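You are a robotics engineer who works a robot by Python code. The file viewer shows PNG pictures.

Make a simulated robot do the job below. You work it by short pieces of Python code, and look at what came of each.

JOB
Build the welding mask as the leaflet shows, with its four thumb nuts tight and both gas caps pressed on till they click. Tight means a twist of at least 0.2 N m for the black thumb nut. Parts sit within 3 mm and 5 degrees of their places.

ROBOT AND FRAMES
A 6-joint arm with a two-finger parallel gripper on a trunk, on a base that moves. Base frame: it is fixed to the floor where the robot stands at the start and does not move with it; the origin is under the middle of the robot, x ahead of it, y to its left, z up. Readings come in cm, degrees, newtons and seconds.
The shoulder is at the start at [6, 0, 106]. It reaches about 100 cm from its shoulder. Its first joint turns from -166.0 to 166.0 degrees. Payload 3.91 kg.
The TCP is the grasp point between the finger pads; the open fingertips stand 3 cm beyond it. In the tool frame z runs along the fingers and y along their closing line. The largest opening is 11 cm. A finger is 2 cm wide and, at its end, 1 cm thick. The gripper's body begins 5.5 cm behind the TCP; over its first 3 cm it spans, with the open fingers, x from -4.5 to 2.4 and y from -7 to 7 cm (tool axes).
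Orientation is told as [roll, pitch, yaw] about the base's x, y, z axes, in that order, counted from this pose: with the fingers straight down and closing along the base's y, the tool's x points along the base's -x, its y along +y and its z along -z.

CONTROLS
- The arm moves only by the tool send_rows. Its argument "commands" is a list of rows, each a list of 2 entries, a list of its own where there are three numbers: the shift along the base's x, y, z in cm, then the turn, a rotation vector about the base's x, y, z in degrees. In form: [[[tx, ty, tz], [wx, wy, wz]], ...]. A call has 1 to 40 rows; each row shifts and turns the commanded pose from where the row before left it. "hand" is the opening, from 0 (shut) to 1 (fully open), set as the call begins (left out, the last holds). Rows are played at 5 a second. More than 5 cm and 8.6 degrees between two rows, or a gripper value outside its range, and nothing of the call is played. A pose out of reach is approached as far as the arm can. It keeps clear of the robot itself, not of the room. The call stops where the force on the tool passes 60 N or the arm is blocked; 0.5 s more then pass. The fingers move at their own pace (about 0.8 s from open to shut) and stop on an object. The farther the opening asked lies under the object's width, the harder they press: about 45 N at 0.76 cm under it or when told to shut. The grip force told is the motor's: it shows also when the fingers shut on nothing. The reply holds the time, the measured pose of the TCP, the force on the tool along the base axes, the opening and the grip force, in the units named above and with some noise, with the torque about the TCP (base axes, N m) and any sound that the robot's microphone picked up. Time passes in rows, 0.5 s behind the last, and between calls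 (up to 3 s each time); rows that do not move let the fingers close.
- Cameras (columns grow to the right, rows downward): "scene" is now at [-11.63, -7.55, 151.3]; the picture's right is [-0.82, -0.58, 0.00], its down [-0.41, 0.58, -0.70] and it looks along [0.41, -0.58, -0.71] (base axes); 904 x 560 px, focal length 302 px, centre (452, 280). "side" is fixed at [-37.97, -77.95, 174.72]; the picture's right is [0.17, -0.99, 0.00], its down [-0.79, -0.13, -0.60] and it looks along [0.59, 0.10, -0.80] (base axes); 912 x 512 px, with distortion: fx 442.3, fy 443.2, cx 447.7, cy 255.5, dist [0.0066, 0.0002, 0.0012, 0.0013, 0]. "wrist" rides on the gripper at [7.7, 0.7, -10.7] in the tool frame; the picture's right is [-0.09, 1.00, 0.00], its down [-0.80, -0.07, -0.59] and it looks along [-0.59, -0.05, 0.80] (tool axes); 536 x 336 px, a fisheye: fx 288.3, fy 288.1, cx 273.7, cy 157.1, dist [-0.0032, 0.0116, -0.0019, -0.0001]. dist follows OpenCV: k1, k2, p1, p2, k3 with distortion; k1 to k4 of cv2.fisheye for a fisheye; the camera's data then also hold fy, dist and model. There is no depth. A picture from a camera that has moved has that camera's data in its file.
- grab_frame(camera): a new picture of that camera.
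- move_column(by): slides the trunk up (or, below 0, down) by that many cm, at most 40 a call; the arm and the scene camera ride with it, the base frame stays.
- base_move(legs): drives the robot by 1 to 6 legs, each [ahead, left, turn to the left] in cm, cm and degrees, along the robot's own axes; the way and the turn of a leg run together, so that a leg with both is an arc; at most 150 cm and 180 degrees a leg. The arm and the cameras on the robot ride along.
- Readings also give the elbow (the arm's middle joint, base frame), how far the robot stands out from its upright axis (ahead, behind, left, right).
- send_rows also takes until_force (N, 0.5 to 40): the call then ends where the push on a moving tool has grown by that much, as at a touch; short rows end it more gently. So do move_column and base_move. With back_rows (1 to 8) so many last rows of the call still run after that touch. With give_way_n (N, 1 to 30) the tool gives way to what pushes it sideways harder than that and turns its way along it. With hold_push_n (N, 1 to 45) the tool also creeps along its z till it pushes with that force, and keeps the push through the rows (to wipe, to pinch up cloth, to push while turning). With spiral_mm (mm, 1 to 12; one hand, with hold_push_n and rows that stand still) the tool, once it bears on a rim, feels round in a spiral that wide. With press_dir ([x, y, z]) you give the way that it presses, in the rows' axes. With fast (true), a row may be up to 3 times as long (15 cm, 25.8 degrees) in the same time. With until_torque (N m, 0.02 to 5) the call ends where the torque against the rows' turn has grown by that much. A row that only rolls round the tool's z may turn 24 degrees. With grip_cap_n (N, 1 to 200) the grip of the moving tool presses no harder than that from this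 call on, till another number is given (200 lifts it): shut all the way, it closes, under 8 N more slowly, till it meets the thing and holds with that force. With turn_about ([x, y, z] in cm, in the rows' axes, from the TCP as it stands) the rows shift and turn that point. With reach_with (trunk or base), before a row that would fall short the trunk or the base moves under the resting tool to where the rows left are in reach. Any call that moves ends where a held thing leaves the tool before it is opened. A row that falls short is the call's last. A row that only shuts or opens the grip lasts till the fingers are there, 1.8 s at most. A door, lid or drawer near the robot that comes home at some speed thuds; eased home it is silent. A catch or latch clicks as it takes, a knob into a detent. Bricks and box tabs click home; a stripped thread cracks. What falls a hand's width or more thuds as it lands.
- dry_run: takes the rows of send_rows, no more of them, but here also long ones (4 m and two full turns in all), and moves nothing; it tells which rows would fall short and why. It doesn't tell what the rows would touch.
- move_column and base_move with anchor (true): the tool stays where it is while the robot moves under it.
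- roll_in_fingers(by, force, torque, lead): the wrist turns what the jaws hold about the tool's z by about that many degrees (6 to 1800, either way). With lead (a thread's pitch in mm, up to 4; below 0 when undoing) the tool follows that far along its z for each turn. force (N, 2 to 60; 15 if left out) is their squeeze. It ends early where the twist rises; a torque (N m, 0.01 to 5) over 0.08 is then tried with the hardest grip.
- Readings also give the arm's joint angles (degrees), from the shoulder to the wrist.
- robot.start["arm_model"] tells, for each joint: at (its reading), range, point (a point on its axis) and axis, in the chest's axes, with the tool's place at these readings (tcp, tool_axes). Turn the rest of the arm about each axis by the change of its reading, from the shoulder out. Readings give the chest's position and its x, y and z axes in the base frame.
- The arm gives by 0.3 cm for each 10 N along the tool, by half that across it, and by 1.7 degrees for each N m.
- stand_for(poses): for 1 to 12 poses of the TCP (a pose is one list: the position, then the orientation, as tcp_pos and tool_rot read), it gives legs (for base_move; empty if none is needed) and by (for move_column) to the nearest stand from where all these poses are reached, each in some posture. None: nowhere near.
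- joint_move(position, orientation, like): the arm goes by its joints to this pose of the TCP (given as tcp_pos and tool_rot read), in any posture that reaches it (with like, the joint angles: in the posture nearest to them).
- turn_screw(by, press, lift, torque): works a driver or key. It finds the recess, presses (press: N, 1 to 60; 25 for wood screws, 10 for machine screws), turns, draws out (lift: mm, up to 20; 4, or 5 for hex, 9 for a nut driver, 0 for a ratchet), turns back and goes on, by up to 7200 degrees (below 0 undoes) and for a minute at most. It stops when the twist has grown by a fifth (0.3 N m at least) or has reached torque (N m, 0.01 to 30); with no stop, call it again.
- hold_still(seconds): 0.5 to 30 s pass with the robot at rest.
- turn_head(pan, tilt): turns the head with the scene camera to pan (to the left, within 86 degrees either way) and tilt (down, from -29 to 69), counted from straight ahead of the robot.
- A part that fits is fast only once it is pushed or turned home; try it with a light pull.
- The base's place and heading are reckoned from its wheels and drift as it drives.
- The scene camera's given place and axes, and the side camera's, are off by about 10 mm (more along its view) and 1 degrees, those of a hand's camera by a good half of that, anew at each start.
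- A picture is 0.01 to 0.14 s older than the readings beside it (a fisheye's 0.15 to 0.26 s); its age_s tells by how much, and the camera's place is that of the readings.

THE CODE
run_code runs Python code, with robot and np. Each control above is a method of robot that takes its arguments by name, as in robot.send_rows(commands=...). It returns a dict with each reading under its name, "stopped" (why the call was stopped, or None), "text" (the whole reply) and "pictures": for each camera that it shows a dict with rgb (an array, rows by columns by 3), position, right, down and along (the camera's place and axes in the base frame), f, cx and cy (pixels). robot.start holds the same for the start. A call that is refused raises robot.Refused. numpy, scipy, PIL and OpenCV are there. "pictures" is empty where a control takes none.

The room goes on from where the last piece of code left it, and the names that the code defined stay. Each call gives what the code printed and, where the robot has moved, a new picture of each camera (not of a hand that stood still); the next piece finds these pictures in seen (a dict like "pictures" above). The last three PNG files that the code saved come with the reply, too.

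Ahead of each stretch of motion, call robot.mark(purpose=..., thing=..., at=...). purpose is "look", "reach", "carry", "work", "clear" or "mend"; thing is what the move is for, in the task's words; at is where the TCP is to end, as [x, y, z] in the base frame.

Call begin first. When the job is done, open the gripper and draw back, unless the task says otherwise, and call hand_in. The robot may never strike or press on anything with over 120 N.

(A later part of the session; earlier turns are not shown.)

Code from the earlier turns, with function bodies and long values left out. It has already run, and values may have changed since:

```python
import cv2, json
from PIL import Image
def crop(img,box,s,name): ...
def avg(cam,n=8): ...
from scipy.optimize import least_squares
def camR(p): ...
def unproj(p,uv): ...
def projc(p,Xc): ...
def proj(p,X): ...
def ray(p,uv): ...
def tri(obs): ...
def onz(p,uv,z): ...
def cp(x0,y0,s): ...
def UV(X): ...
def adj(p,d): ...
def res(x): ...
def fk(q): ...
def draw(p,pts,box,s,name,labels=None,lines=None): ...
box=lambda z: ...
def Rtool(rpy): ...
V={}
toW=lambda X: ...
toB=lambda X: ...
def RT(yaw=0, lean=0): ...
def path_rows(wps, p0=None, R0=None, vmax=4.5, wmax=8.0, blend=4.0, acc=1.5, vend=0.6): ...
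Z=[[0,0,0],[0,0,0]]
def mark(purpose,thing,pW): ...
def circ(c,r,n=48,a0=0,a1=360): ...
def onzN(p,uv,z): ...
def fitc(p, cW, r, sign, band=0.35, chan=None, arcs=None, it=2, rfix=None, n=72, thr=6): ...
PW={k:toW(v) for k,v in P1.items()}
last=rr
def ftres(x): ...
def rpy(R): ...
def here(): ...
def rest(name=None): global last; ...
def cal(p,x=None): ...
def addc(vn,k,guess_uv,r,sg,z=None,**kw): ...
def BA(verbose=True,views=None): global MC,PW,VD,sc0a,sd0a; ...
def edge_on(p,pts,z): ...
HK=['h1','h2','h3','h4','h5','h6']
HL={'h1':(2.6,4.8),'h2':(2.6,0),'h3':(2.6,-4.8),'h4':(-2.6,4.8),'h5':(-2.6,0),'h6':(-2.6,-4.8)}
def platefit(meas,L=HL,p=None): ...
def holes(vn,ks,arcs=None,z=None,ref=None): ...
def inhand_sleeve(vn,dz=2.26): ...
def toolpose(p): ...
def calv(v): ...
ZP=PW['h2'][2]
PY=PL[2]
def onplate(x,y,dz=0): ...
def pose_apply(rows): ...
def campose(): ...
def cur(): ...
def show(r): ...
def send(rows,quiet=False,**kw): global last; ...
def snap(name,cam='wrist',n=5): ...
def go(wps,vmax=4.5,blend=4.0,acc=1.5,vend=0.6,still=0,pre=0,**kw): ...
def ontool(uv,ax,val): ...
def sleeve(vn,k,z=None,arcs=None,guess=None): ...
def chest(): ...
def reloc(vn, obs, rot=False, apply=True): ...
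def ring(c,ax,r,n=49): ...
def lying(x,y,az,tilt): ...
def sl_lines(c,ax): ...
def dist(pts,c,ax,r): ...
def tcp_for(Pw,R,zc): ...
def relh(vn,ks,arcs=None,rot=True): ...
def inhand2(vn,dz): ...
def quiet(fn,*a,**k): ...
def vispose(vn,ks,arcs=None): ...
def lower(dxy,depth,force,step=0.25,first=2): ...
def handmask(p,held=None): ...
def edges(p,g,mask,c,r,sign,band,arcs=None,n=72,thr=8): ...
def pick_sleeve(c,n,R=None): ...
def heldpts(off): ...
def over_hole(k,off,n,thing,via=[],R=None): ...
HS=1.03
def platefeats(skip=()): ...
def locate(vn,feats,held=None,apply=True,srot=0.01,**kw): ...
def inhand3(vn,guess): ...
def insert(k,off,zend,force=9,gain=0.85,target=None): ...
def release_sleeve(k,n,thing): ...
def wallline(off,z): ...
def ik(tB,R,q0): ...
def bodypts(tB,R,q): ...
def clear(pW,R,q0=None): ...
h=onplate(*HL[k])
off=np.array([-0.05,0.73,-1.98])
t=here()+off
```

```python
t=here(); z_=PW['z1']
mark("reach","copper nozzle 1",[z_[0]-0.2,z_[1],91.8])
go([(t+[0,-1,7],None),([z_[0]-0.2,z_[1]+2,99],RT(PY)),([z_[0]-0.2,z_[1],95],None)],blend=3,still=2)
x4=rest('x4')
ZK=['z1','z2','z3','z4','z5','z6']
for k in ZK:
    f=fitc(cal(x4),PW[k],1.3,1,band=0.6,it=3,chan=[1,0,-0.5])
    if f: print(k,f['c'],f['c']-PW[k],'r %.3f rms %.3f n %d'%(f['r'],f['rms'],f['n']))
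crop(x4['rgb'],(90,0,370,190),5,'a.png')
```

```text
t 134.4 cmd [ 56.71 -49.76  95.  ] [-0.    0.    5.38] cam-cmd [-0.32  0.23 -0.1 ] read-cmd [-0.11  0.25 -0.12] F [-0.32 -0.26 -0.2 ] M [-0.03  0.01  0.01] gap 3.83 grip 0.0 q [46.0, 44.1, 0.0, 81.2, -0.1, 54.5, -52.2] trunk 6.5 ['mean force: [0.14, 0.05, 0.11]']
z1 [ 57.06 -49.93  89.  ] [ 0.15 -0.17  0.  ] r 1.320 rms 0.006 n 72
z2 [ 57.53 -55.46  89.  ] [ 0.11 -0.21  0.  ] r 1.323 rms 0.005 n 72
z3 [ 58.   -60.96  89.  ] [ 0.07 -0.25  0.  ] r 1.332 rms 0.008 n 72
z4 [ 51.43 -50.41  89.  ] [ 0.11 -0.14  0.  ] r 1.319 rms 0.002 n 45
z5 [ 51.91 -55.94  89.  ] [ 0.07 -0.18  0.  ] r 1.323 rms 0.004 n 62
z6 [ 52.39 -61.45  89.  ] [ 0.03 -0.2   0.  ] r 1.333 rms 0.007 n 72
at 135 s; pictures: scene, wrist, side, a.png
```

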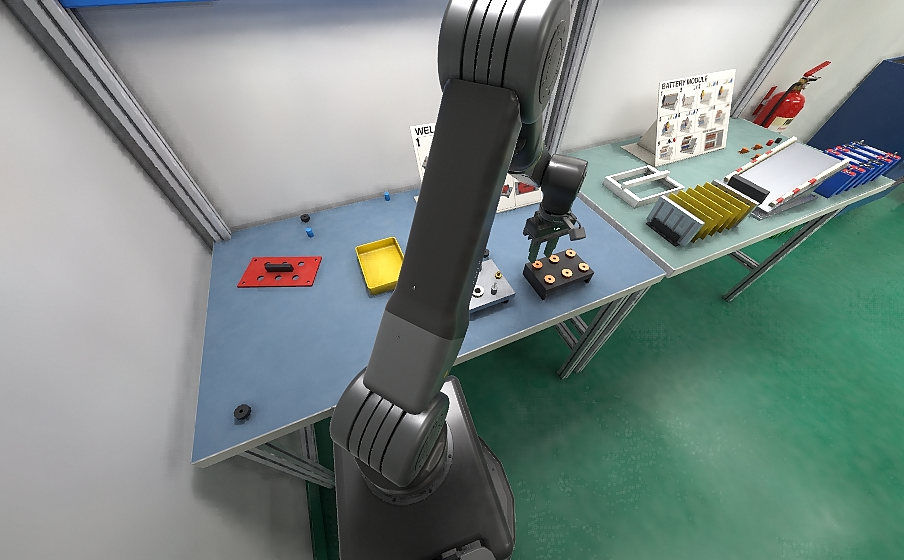

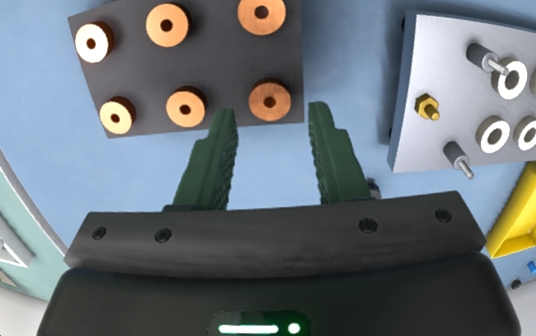

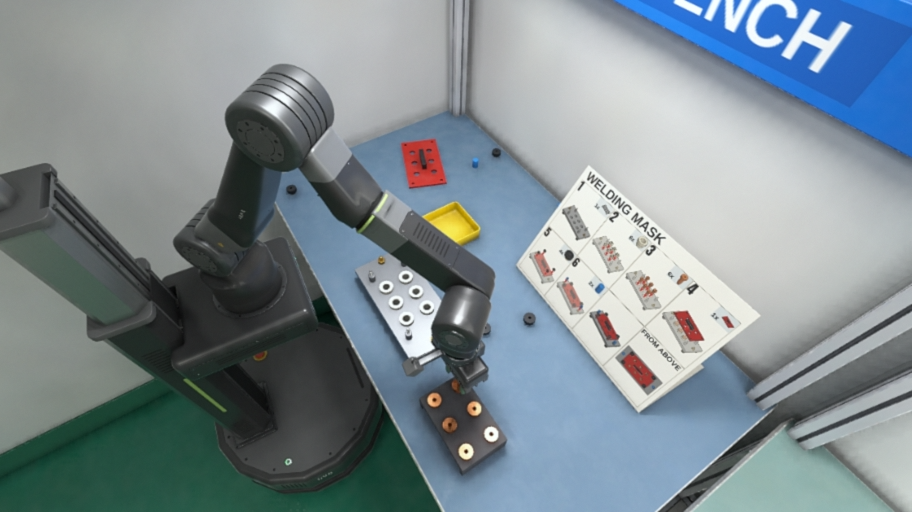

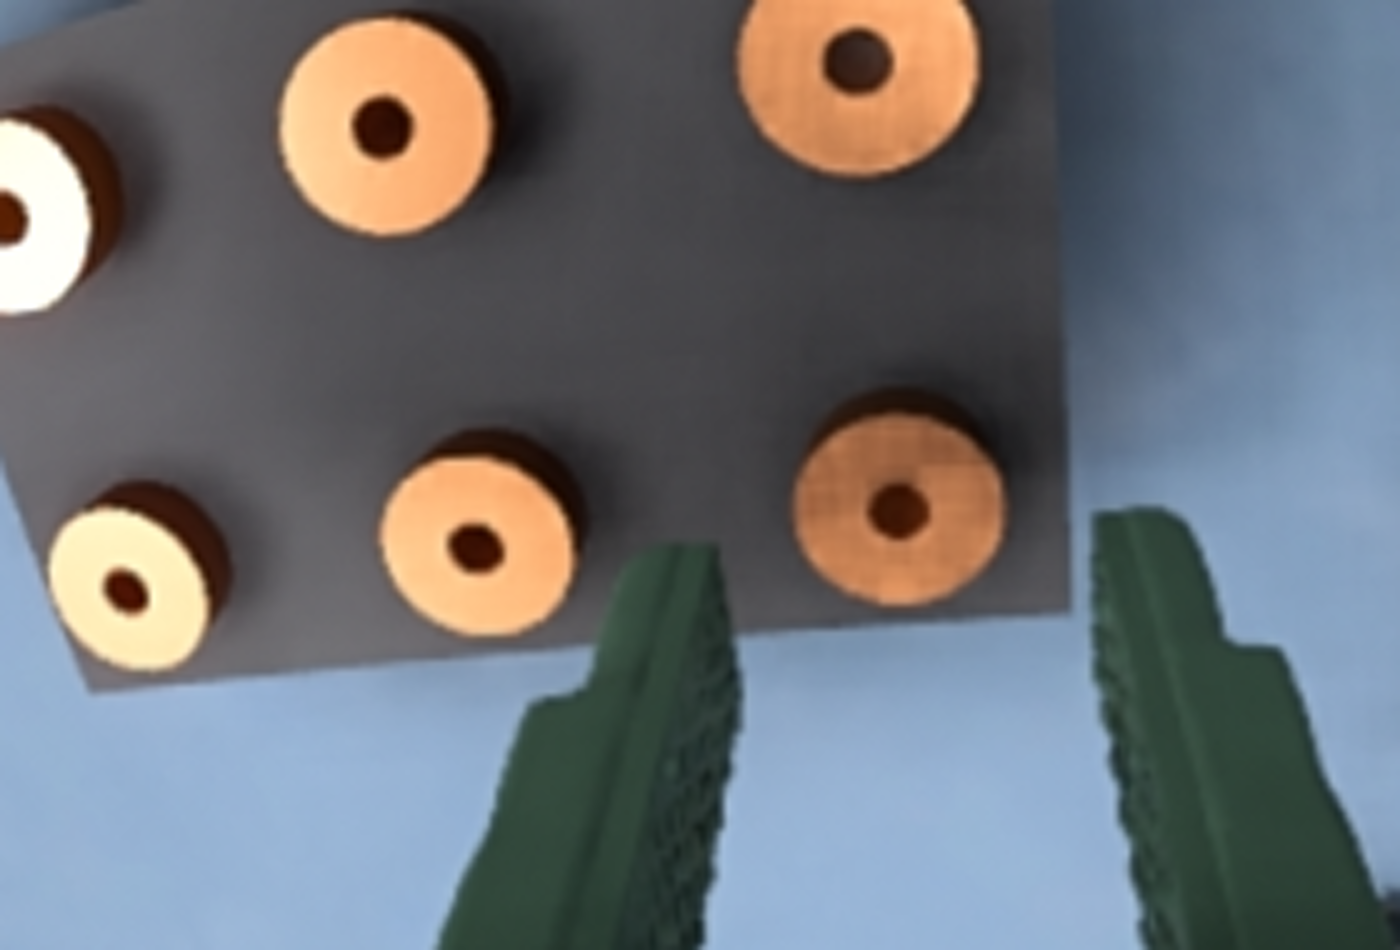

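```python
RK,_=platefit({k:PW[k] for k in ZK},L={'z1':(2.8,5.5),'z2':(2.8,0),'z3':(2.8,-5.5),'z4':(-2.8,5.5),'z5':(-2.8,0),'z6':(-2.8,-5.5)}); print(RK)
NF=lambda ks:[(PW[k],1.31,1,[1,0,-0.5]) for k in ks]
locate('x4',NF(ZK)); print(here())
p=cal(x4); e=cp(90,0,5)
for k,q in [('z1',(900,387)),('z2',(510,430)),('z3',(175,487))]:
    s=least_squares(lambda x:np.linalg.norm(toW(onz(p,e(*q),PW[k][2]-x[0]))[:2]-PW[k][:2])-1.3,[0.7]); print(k,s.x)
for k in ZK:
    f=fitc(p,PW[k],1.3,1,chan=[1,0,-0.5]); print(k,f['c']-PW[k],round(f['r'],3)); PW[k]=f['c']
draw(p,None,(90,0,370,190),5,'a.png',lines=[toB(circ(PW[k]-[0,0,d_],1.3)) for k in ZK for d_ in (0,0.8)])
```

```text
[ 54.63 -55.5    5.37   1.  ]
  locate [-0.1   0.17 -0.11] [-0.    0.    0.43] n [72, 72, 72, 47, 68, 72] med 0.007
[ 56.62 -49.59  94.89]
z1 [0.99]
z2 [1.]
z3 [1.]
z1 [0. 0. 0.] 1.311
z2 [-0.  0.  0.] 1.314
z3 [-0.  0.  0.] 1.323
z4 [ 0.   -0.01  0.  ] 1.31
z5 [ 0.   -0.01  0.  ] 1.314
z6 [-0.    0.01  0.  ] 1.324
at 135 s; pictures: a.png
```

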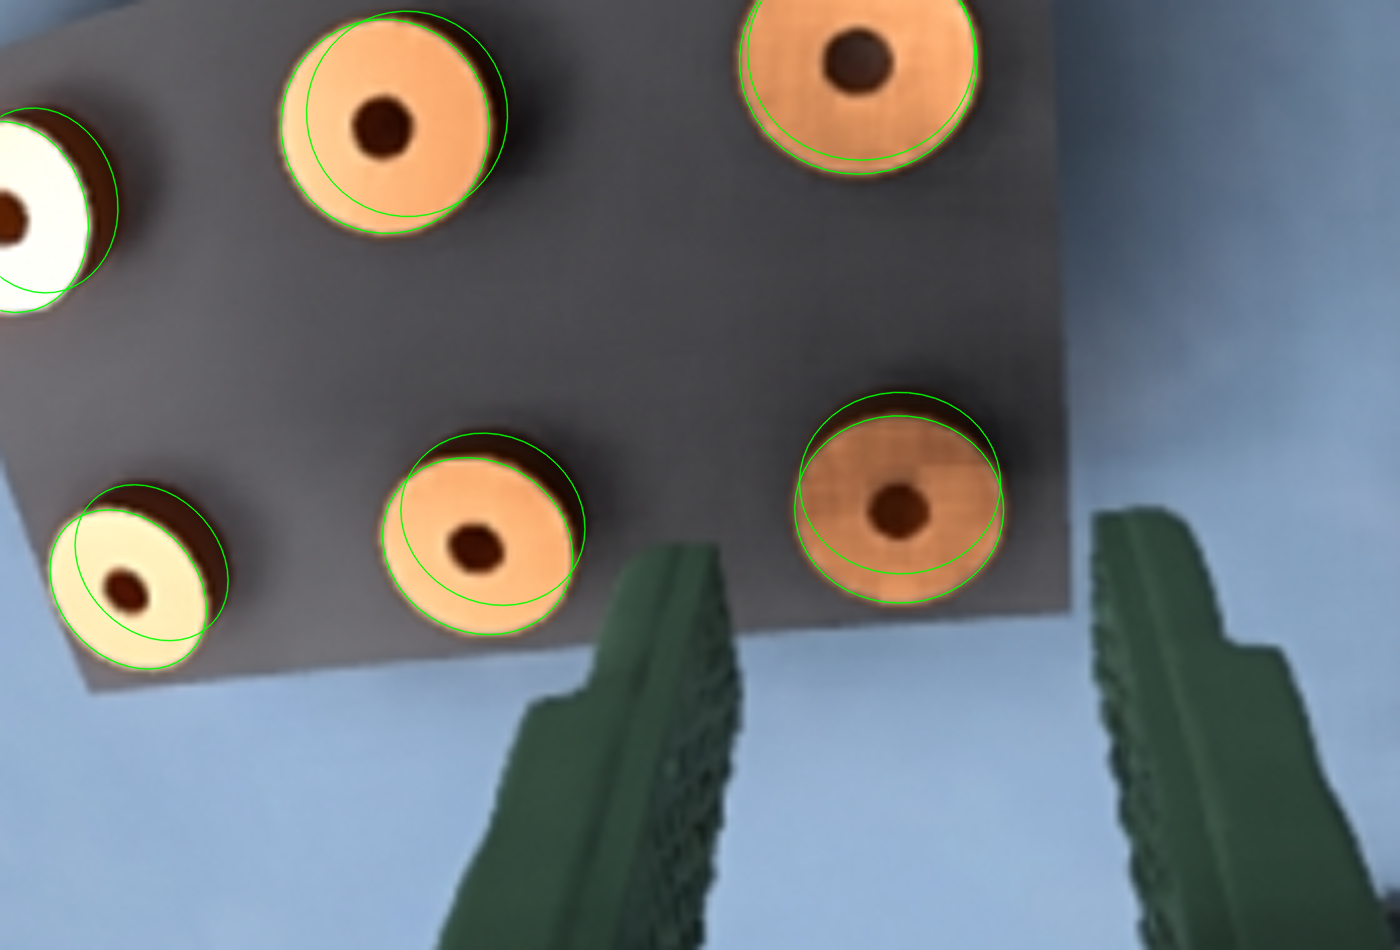

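```python
FW=toW(-RT(PY)[:,0])
def inhandN(vn,guess,r=1.305):
    p=cal(V[vn]); t,R=toolpose(V[vn]); t=toW(t); y=rpy(R)[2]
    f=fitc(p,t+guess,r,1,chan=[1,0,-0.5],band=0.3,thr=5,it=3,arcs=[(y-70,y+70),(y+110,y+250)])
    o=toW(p['position']); c2=o+(f['c']-o)*r/f['r']
    print('  in hand',f['c']-t,'by size',c2-t,'r %.3f rms %.3f n %d'%(f['r'],f['rms'],f['n'])); return f['c']-t,c2-t
g=PW['z1']-0.2*FW
go([([g[0],g[1],93],None),([g[0],g[1],91.85],None)],vmax=1.5,acc=0.8,vend=0.4,blend=0.5,quiet=True)
send([[[0,0,-0.15],[0,0,0]]]*4,until_force=2.5)
send([Z,Z,Z],hand=0.0,grip_cap_n=32)
snap('x5'); locate('x5',NF(ZK[1:])); print(here()); inhandN('x5',np.array([0.2,0,89-here()[2]]))
assert 2.35<last['finger_gap']<2.7
t=here()
go([([t[0],t[1],t[2]+5.2],None)],vmax=1.2,acc=0.4,vend=0.6,still=1)
snap('x6'); inhandN('x6',np.array([0.2,0,-2.4]))
A=cv2.resize(V['x5']['rgb'][50:170,220:325],None,fx=6,fy=6,interpolation=cv2.INTER_CUBIC); B=cv2.resize(V['x6']['rgb'][50:170,220:325],None,fx=6,fy=6,interpolation=cv2.INTER_CUBIC)
Image.fromarray(np.hstack([A,B])).save('a.png')
sc=snap('sc5','scene'); crop(sc['rgb'],(505,215,605,305),10,'b.png')
```

```text
t 137.9 cmd [ 56.71 -49.77  91.33] [-0.    0.    5.38] cam-cmd [-0.02  0.05  0.2 ] read-cmd [-0.06  0.06  0.02] F [-0.22  0.04 -0.5 ] M [-0.02  0.   -0.06] gap 3.83 grip 0.0 q [46.0, 47.6, 0.0, 81.7, -0.1, 50.4, -52.2] trunk 6.5 ["stopped in row 4: the force on the tool changed by as much as was asked; the commanded pose now lies on the row's line, as far along as the tool got"]
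t 139.4 cmd [ 56.71 -49.77  91.33] [-0.    0.    5.38] cam-cmd [-0.14 -0.06  0.25] read-cmd [0.01 0.01 0.13] F [1.29 0.91 2.8 ] M [-0.01 -0.04  0.04] gap 2.52 grip 29.3 q [46.1, 47.7, 0.0, 81.4, -0.1, 50.8, -52.4] trunk 6.5 ['mean force: [0.21, 0.43, 1.14]']
  locate [ 0.06 -0.07  0.05] [0.  0.  0.4] n [72, 72, 50, 72, 72] med 0.006
[ 56.77 -49.84  91.38]
  in hand [ 0.13 -0.   -2.38] by size [ 0.11 -0.   -2.35] r 1.308 rms 0.007 n 56
t 141.3 cmd [ 56.77 -49.84  96.58] [-0.    0.    5.38] cam-cmd [-0.52  0.24  0.04] read-cmd [-0.33  0.01 -0.08] F [-0.46  0.22 -0.7 ] M [-0.02  0.    0.  ] gap 2.52 grip 29.4 q [46.2, 42.9, 0.0, 80.0, -0.1, 57.1, -52.4] trunk 6.5 []
  in hand [ 0.13 -0.01 -2.4 ] by size [ 0.2  -0.01 -2.51] r 1.293 rms 0.010 n 56
at 141 s; pictures: scene, wrist, side, a.png, b.png
```

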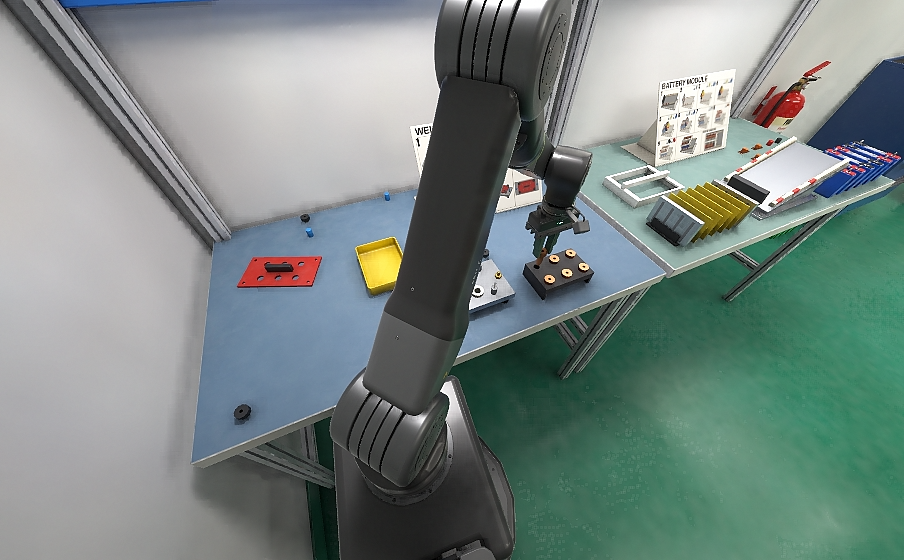

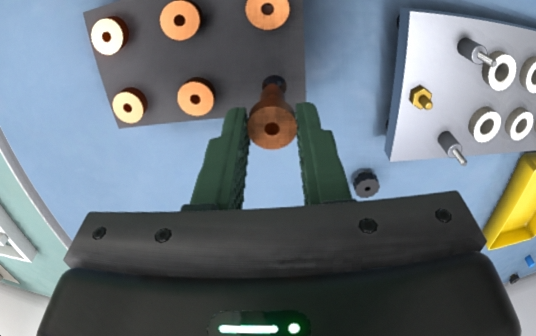

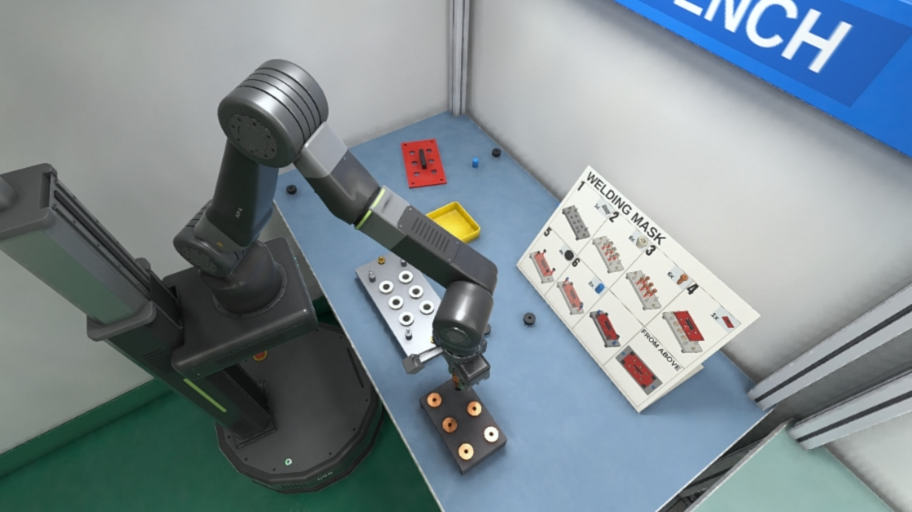

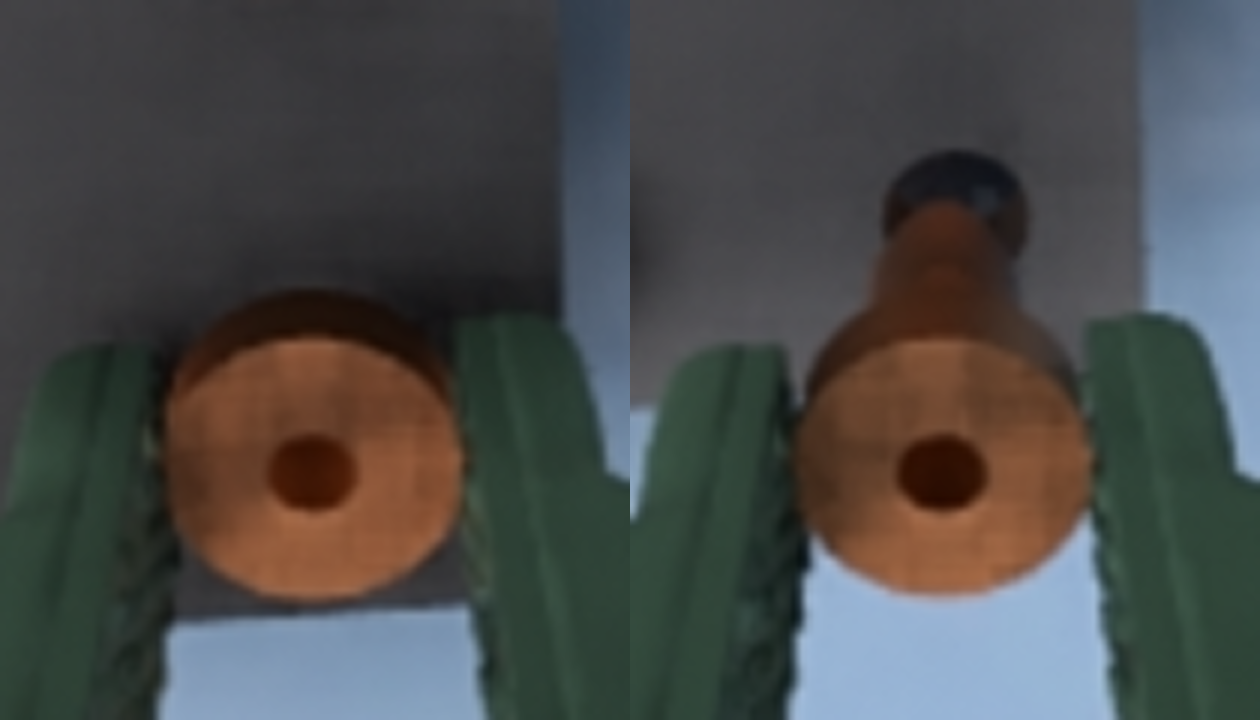

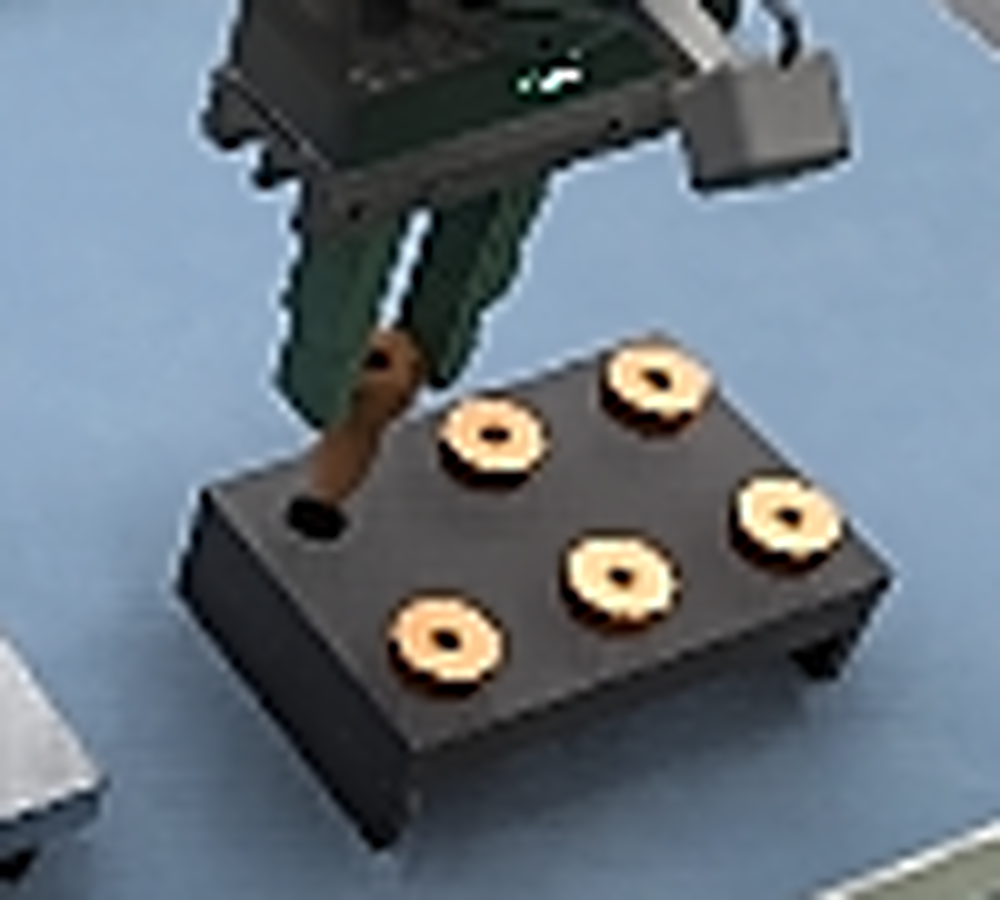

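```python
p=cal(V['x6']); t=here()
for dz in [7,7.4,7.8]: print(dz,toW(onz(p,(272.3,83),t[2]-dz))-t)
NOZ=set(); LN=5.1
def platefeats(skip=()):
    F=[]
    for k in HK:
        if k in skip: continue
        F.append((onplate(*HL[k],HS+0.97),1.31,1,[1,0,-1]) if k in NOZ else (onplate(*HL[k],HS),1.6,1))
    return F
def heldN(off):
    t=here()+off; return np.r_[circ(t,1.33),circ(t-[0,0,1],1.33),circ(t-[0,0,3.8],0.8),circ(t-[0,0,LN],0.5)]
def over_sleeve(k,off,n,thing,via=None):
    h=onplate(*HL[k]); t=here(); zt=ZP+HS+LN+0.7-off[2]
    mark("carry",thing,[h[0]-off[0],h[1]-off[1],92.0])
    go([([t[0],t[1],100],None),([h[0]-off[0],h[1]-off[1],100],RT(PY)),([h[0]-off[0],h[1]-off[1],zt],None)],still=2,blend=2.0,vmax=4,acc=0.9,vend=0.4) if via is None else via()
    assert last['stopped'] is None
    rest(n); locate(n,platefeats(),held=heldN(off),pic='a.png',band=0.55); d=h-off-here(); print('to go',d[:2]); 
    t=here()+off
    draw(cal(V[n]),None,(215,45,335,165),8,'b.png',lines=[toB(circ(t,1.3)),toB(circ(t-[0,0,LN],0.4,a0=100,a1=260)),toB(circ(h+[0,0,HS],0.8))])
    return d
off=np.array([0.14,-0.005,-2.4])
d=over_sleeve('h1',off,'x7',"copper nozzle 1")
```

```text
7 [-0.54  0.01 -7.  ]
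7.4 [-0.38  0.01 -7.4 ]
7.8 [-0.22  0.01 -7.8 ]
t 144.3 cmd [ 57.88 -21.17  96.84] [0.   0.   5.38] cam-cmd [-0.3   0.17  0.4 ] read-cmd [-0.19  0.06  0.03] F [ 0.5  0.  -0.5] M [-0.   -0.02  0.01] gap 2.52 grip 29.2 q [12.8, 25.6, 0.0, 110.6, -0.1, 43.8, -19.1] trunk 6.5 ['mean force: [-0.18, -0.15, -1.0]']
  locate [-0.08  0.07  0.01] [-0. -0.  0.] n [32, 54, 72, 44, 25, 69] med 0.018
to go [ 0.08 -0.07]
at 145 s; pictures: scene, wrist, side, a.png, b.png
```

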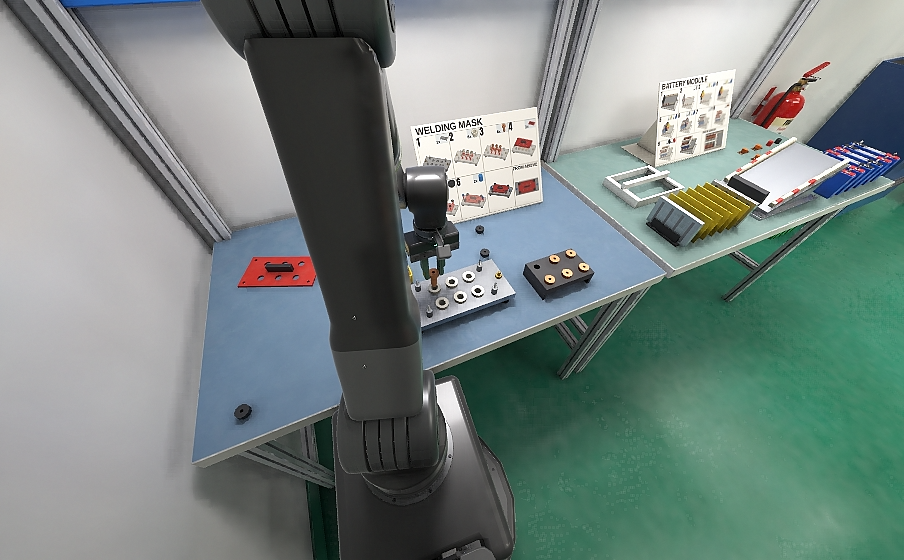

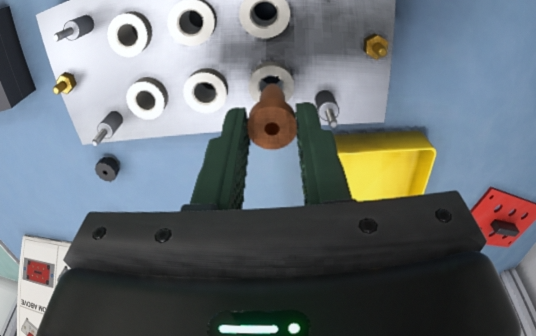

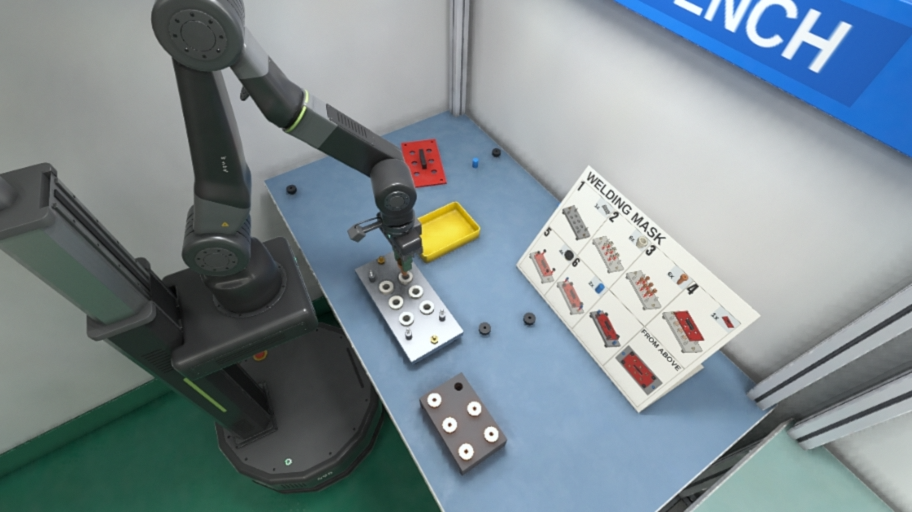

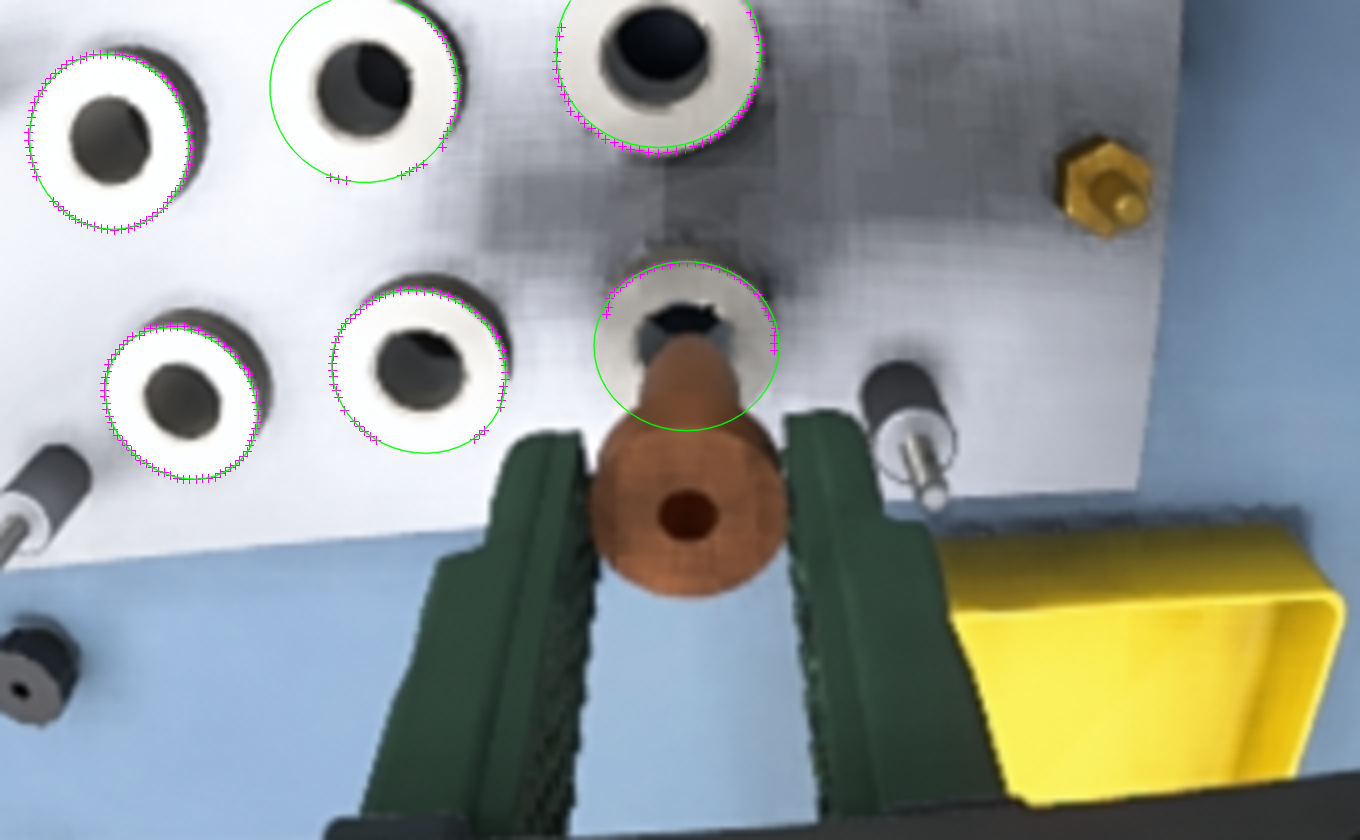

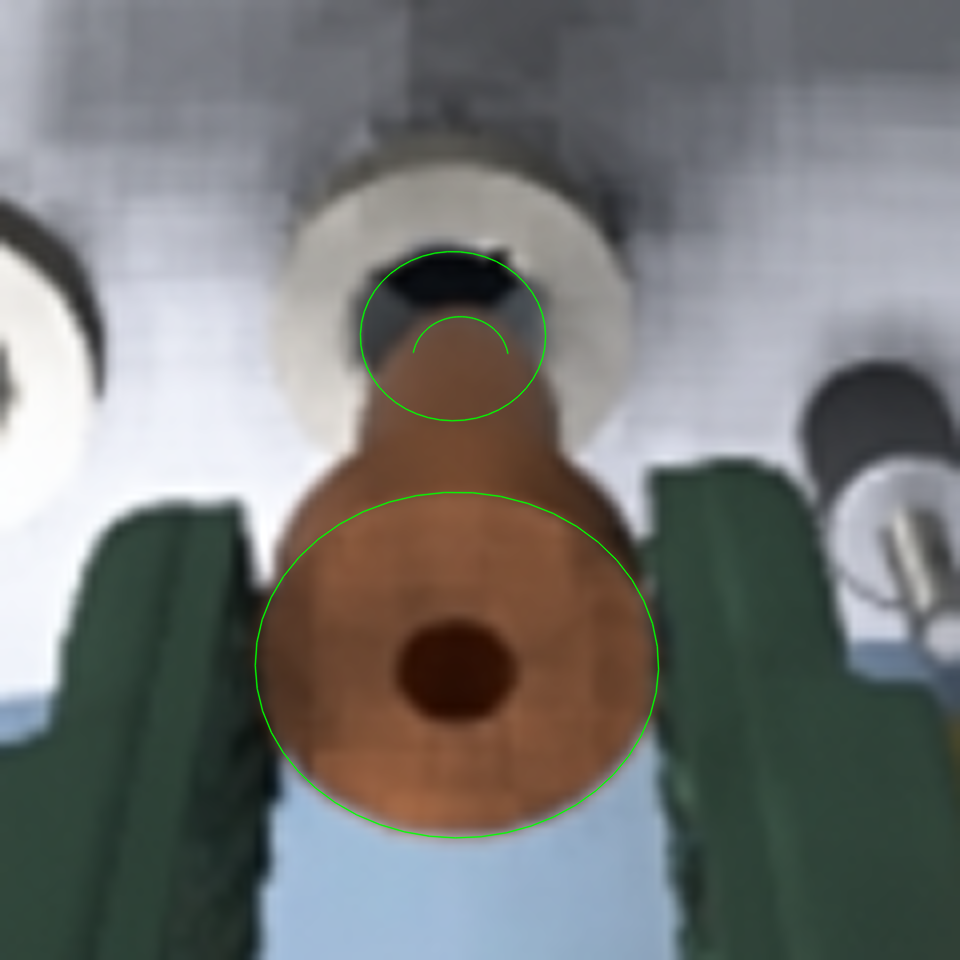

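```python
def insertN(k,off,force=8,gain=0.85):
    d=onplate(*HL[k])-off-here(); dz=here()[2]-92.05; print('corr',d[:2],'down',round(dz,2))
    n=int(np.ceil((dz-0.9)/0.48))
    rows=[[(toB([d[0]*gain*w_,d[1]*gain*w_,-dz_])).tolist(),[0,0,0]] for w_,dz_ in [(0.6,0.15),(0.4,0.3)]]+[[[0,0,-(dz-0.9)/n],[0,0,0]]]*n+[[[0,0,-0.3],[0,0,0]],[[0,0,-0.15],[0,0,0]]]
    return send(rows,until_force=force)
insertN('h1',off)
rest('x8'); locate('x8',platefeats(['h1']),held=heldN(off),pic='a.png'); print(here())
```

```text
corr [ 0.08 -0.07] down 4.8
t 147.8 cmd [ 57.87 -21.16  92.05] [0.   0.   5.38] cam-cmd [-0.04  0.05  0.18] read-cmd [-0.06  0.14  0.19] F [ 0.81  1.27 -1.2 ] M [ 0.01 -0.04 -0.02] gap 2.52 grip 29.1 q [12.8, 32.4, 0.0, 112.5, -0.1, 35.1, -19.0] trunk 6.5 []
  locate [ 0.02  0.06 -0.  ] [-0. -0.  0.] n [65, 72, 39, 61, 56] med 0.017
[ 57.89 -21.1   92.05]
at 148 s; pictures: scene, wrist, side, a.png
```

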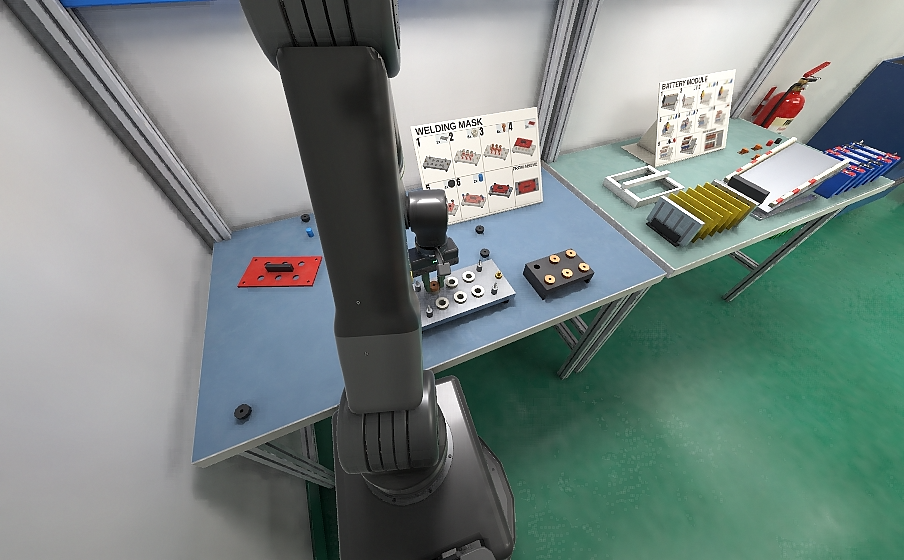

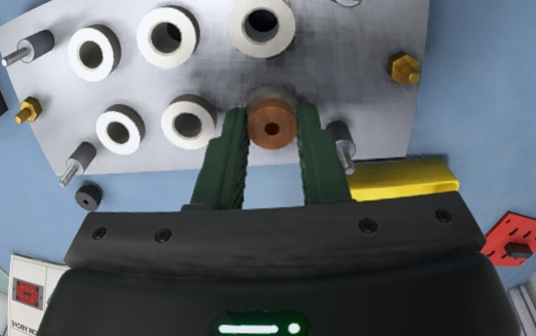

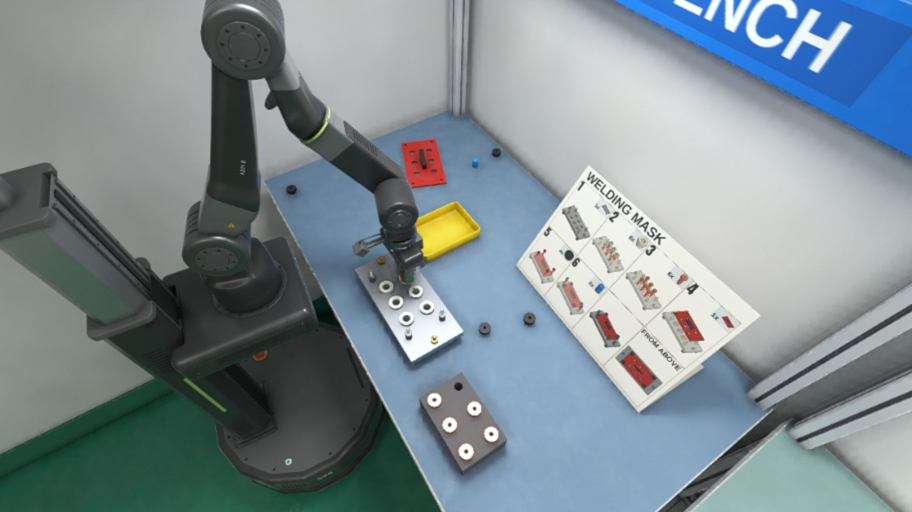

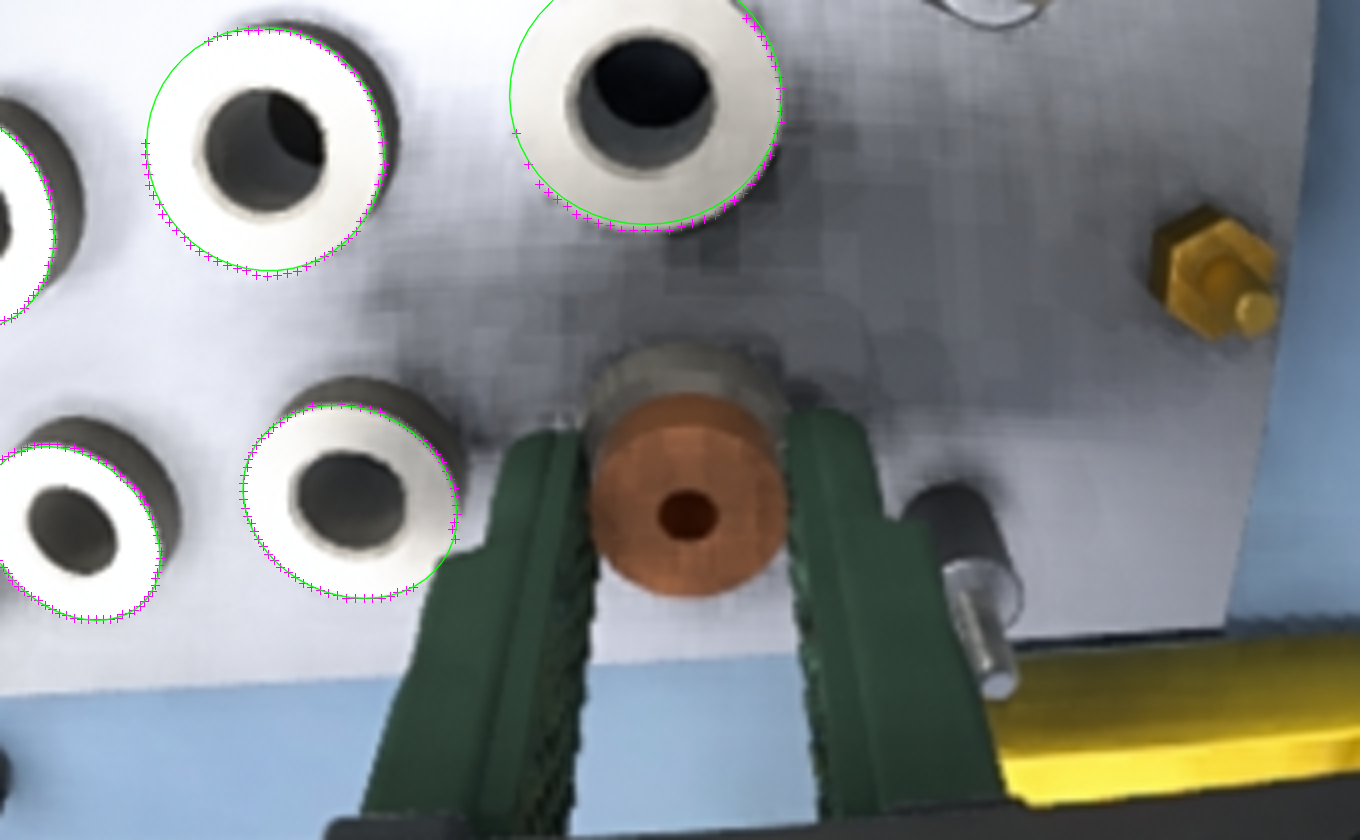

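```python
TAKEN={'z1'}
def rackfeats():
    return [((PW[k]-[0,0,0.97]),0.83,-1) if k in TAKEN else (PW[k],1.31,1,[1,0,-0.5]) for k in ZK]
def release_noz(k,n,thing):
    t=here(); mark("clear",thing,[t[0],t[1],96])
    send([Z],hand=0.325,quiet=True); NOZ.add(k); snap(n)
    f=fitc(cal(V[n]),onplate(*HL[k],HS+0.97),1.305,1,chan=[1,0,-1],thr=3); print('  seated?',f['c']-onplate(*HL[k],HS+0.97),round(f['r'],3))
    assert np.linalg.norm(f['c']-onplate(*HL[k],HS+0.97))<0.2
def fetch_noz(zk,n,thing):
    t=here(); g=PW[zk]-0.18*FW
    mark("reach",thing,[g[0],g[1],91.4])
    go([([t[0],t[1],97.5],None),([g[0],g[1],97.5],RT(PY)),([g[0],g[1],94],None)],blend=2,still=2,vend=0.4,quiet=True)
    assert last['stopped'] is None
    snap(n+'a'); locate(n+'a',rackfeats(),band=0.55,pic='c.png')
    d=g-here(); dz=here()[2]-91.4; ws=np.array([0.35,0.5,0.5,0.5,0.35,0.25,0.15]); ws*=dz/ws.sum(); wx=[0.35,0.4,0.25,0,0,0,0]
    send([[toB([d[0]*a,d[1]*a,-b]).tolist(),[0,0,0]] for a,b in zip(wx,ws)],until_force=3,quiet=True)
    send([Z,Z],hand=0.0,grip_cap_n=32)
    assert 2.35<last['finger_gap']<2.7
    snap(n+'b'); o1,o2=inhandN(n+'b',np.array([0.15,0,-2.42])); TAKEN.add(zk)
    return (o1+o2)/2
release_noz('h1','n1r',"copper nozzle 1")
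off=fetch_noz('z2','n2',"copper nozzle 2")
d=over_sleeve('h2',off,'n2c',"copper nozzle 2")
```

```text
seated? [0.01 0.07 0.  ] 1.303
  locate [ 0.15 -0.11 -0.09] [0.   0.   0.38] n [72, 72, 72, 42, 43, 60] med 0.009
t 155.0 cmd [ 57.24 -55.26  91.4 ] [0.   0.   5.38] cam-cmd [-0.14  0.21  0.18] read-cmd [-0.09  0.2   0.08] F [-0.64 -0.53  0.  ] M [-0.03 -0.03 -0.04] gap 2.49 grip 30.9 q [49.4, 51.9, 0.0, 72.2, 0.2, 55.6, -55.9] trunk 6.5 ['mean force: [-0.22, -0.42, 0.04]']
  in hand [ 0.18  0.   -2.42] by size [ 0.16  0.   -2.4 ] r 1.307 rms 0.009 n 56
t 158.3 cmd [ 58.3  -25.96  96.84] [0.   0.   5.38] cam-cmd [-0.33  0.24  0.36] read-cmd [-0.23  0.14  0.16] F [ 0.51 -1.   -0.9 ] M [-0.01  0.01  0.01] gap 2.49 grip 30.6 q [19.7, 27.8, 0.0, 106.8, 0.1, 45.2, -26.1] trunk 6.5 ['mean force: [0.0, 0.35, -1.17]']
  locate [-0.1   0.2   0.02] [ 0. -0.  0.] n [72, 29, 71, 43, 47, 58] med 0.015
to go [ 0.1 -0.2]
at 159 s; pictures: scene, wrist, side, c.png, a.png, b.png
```

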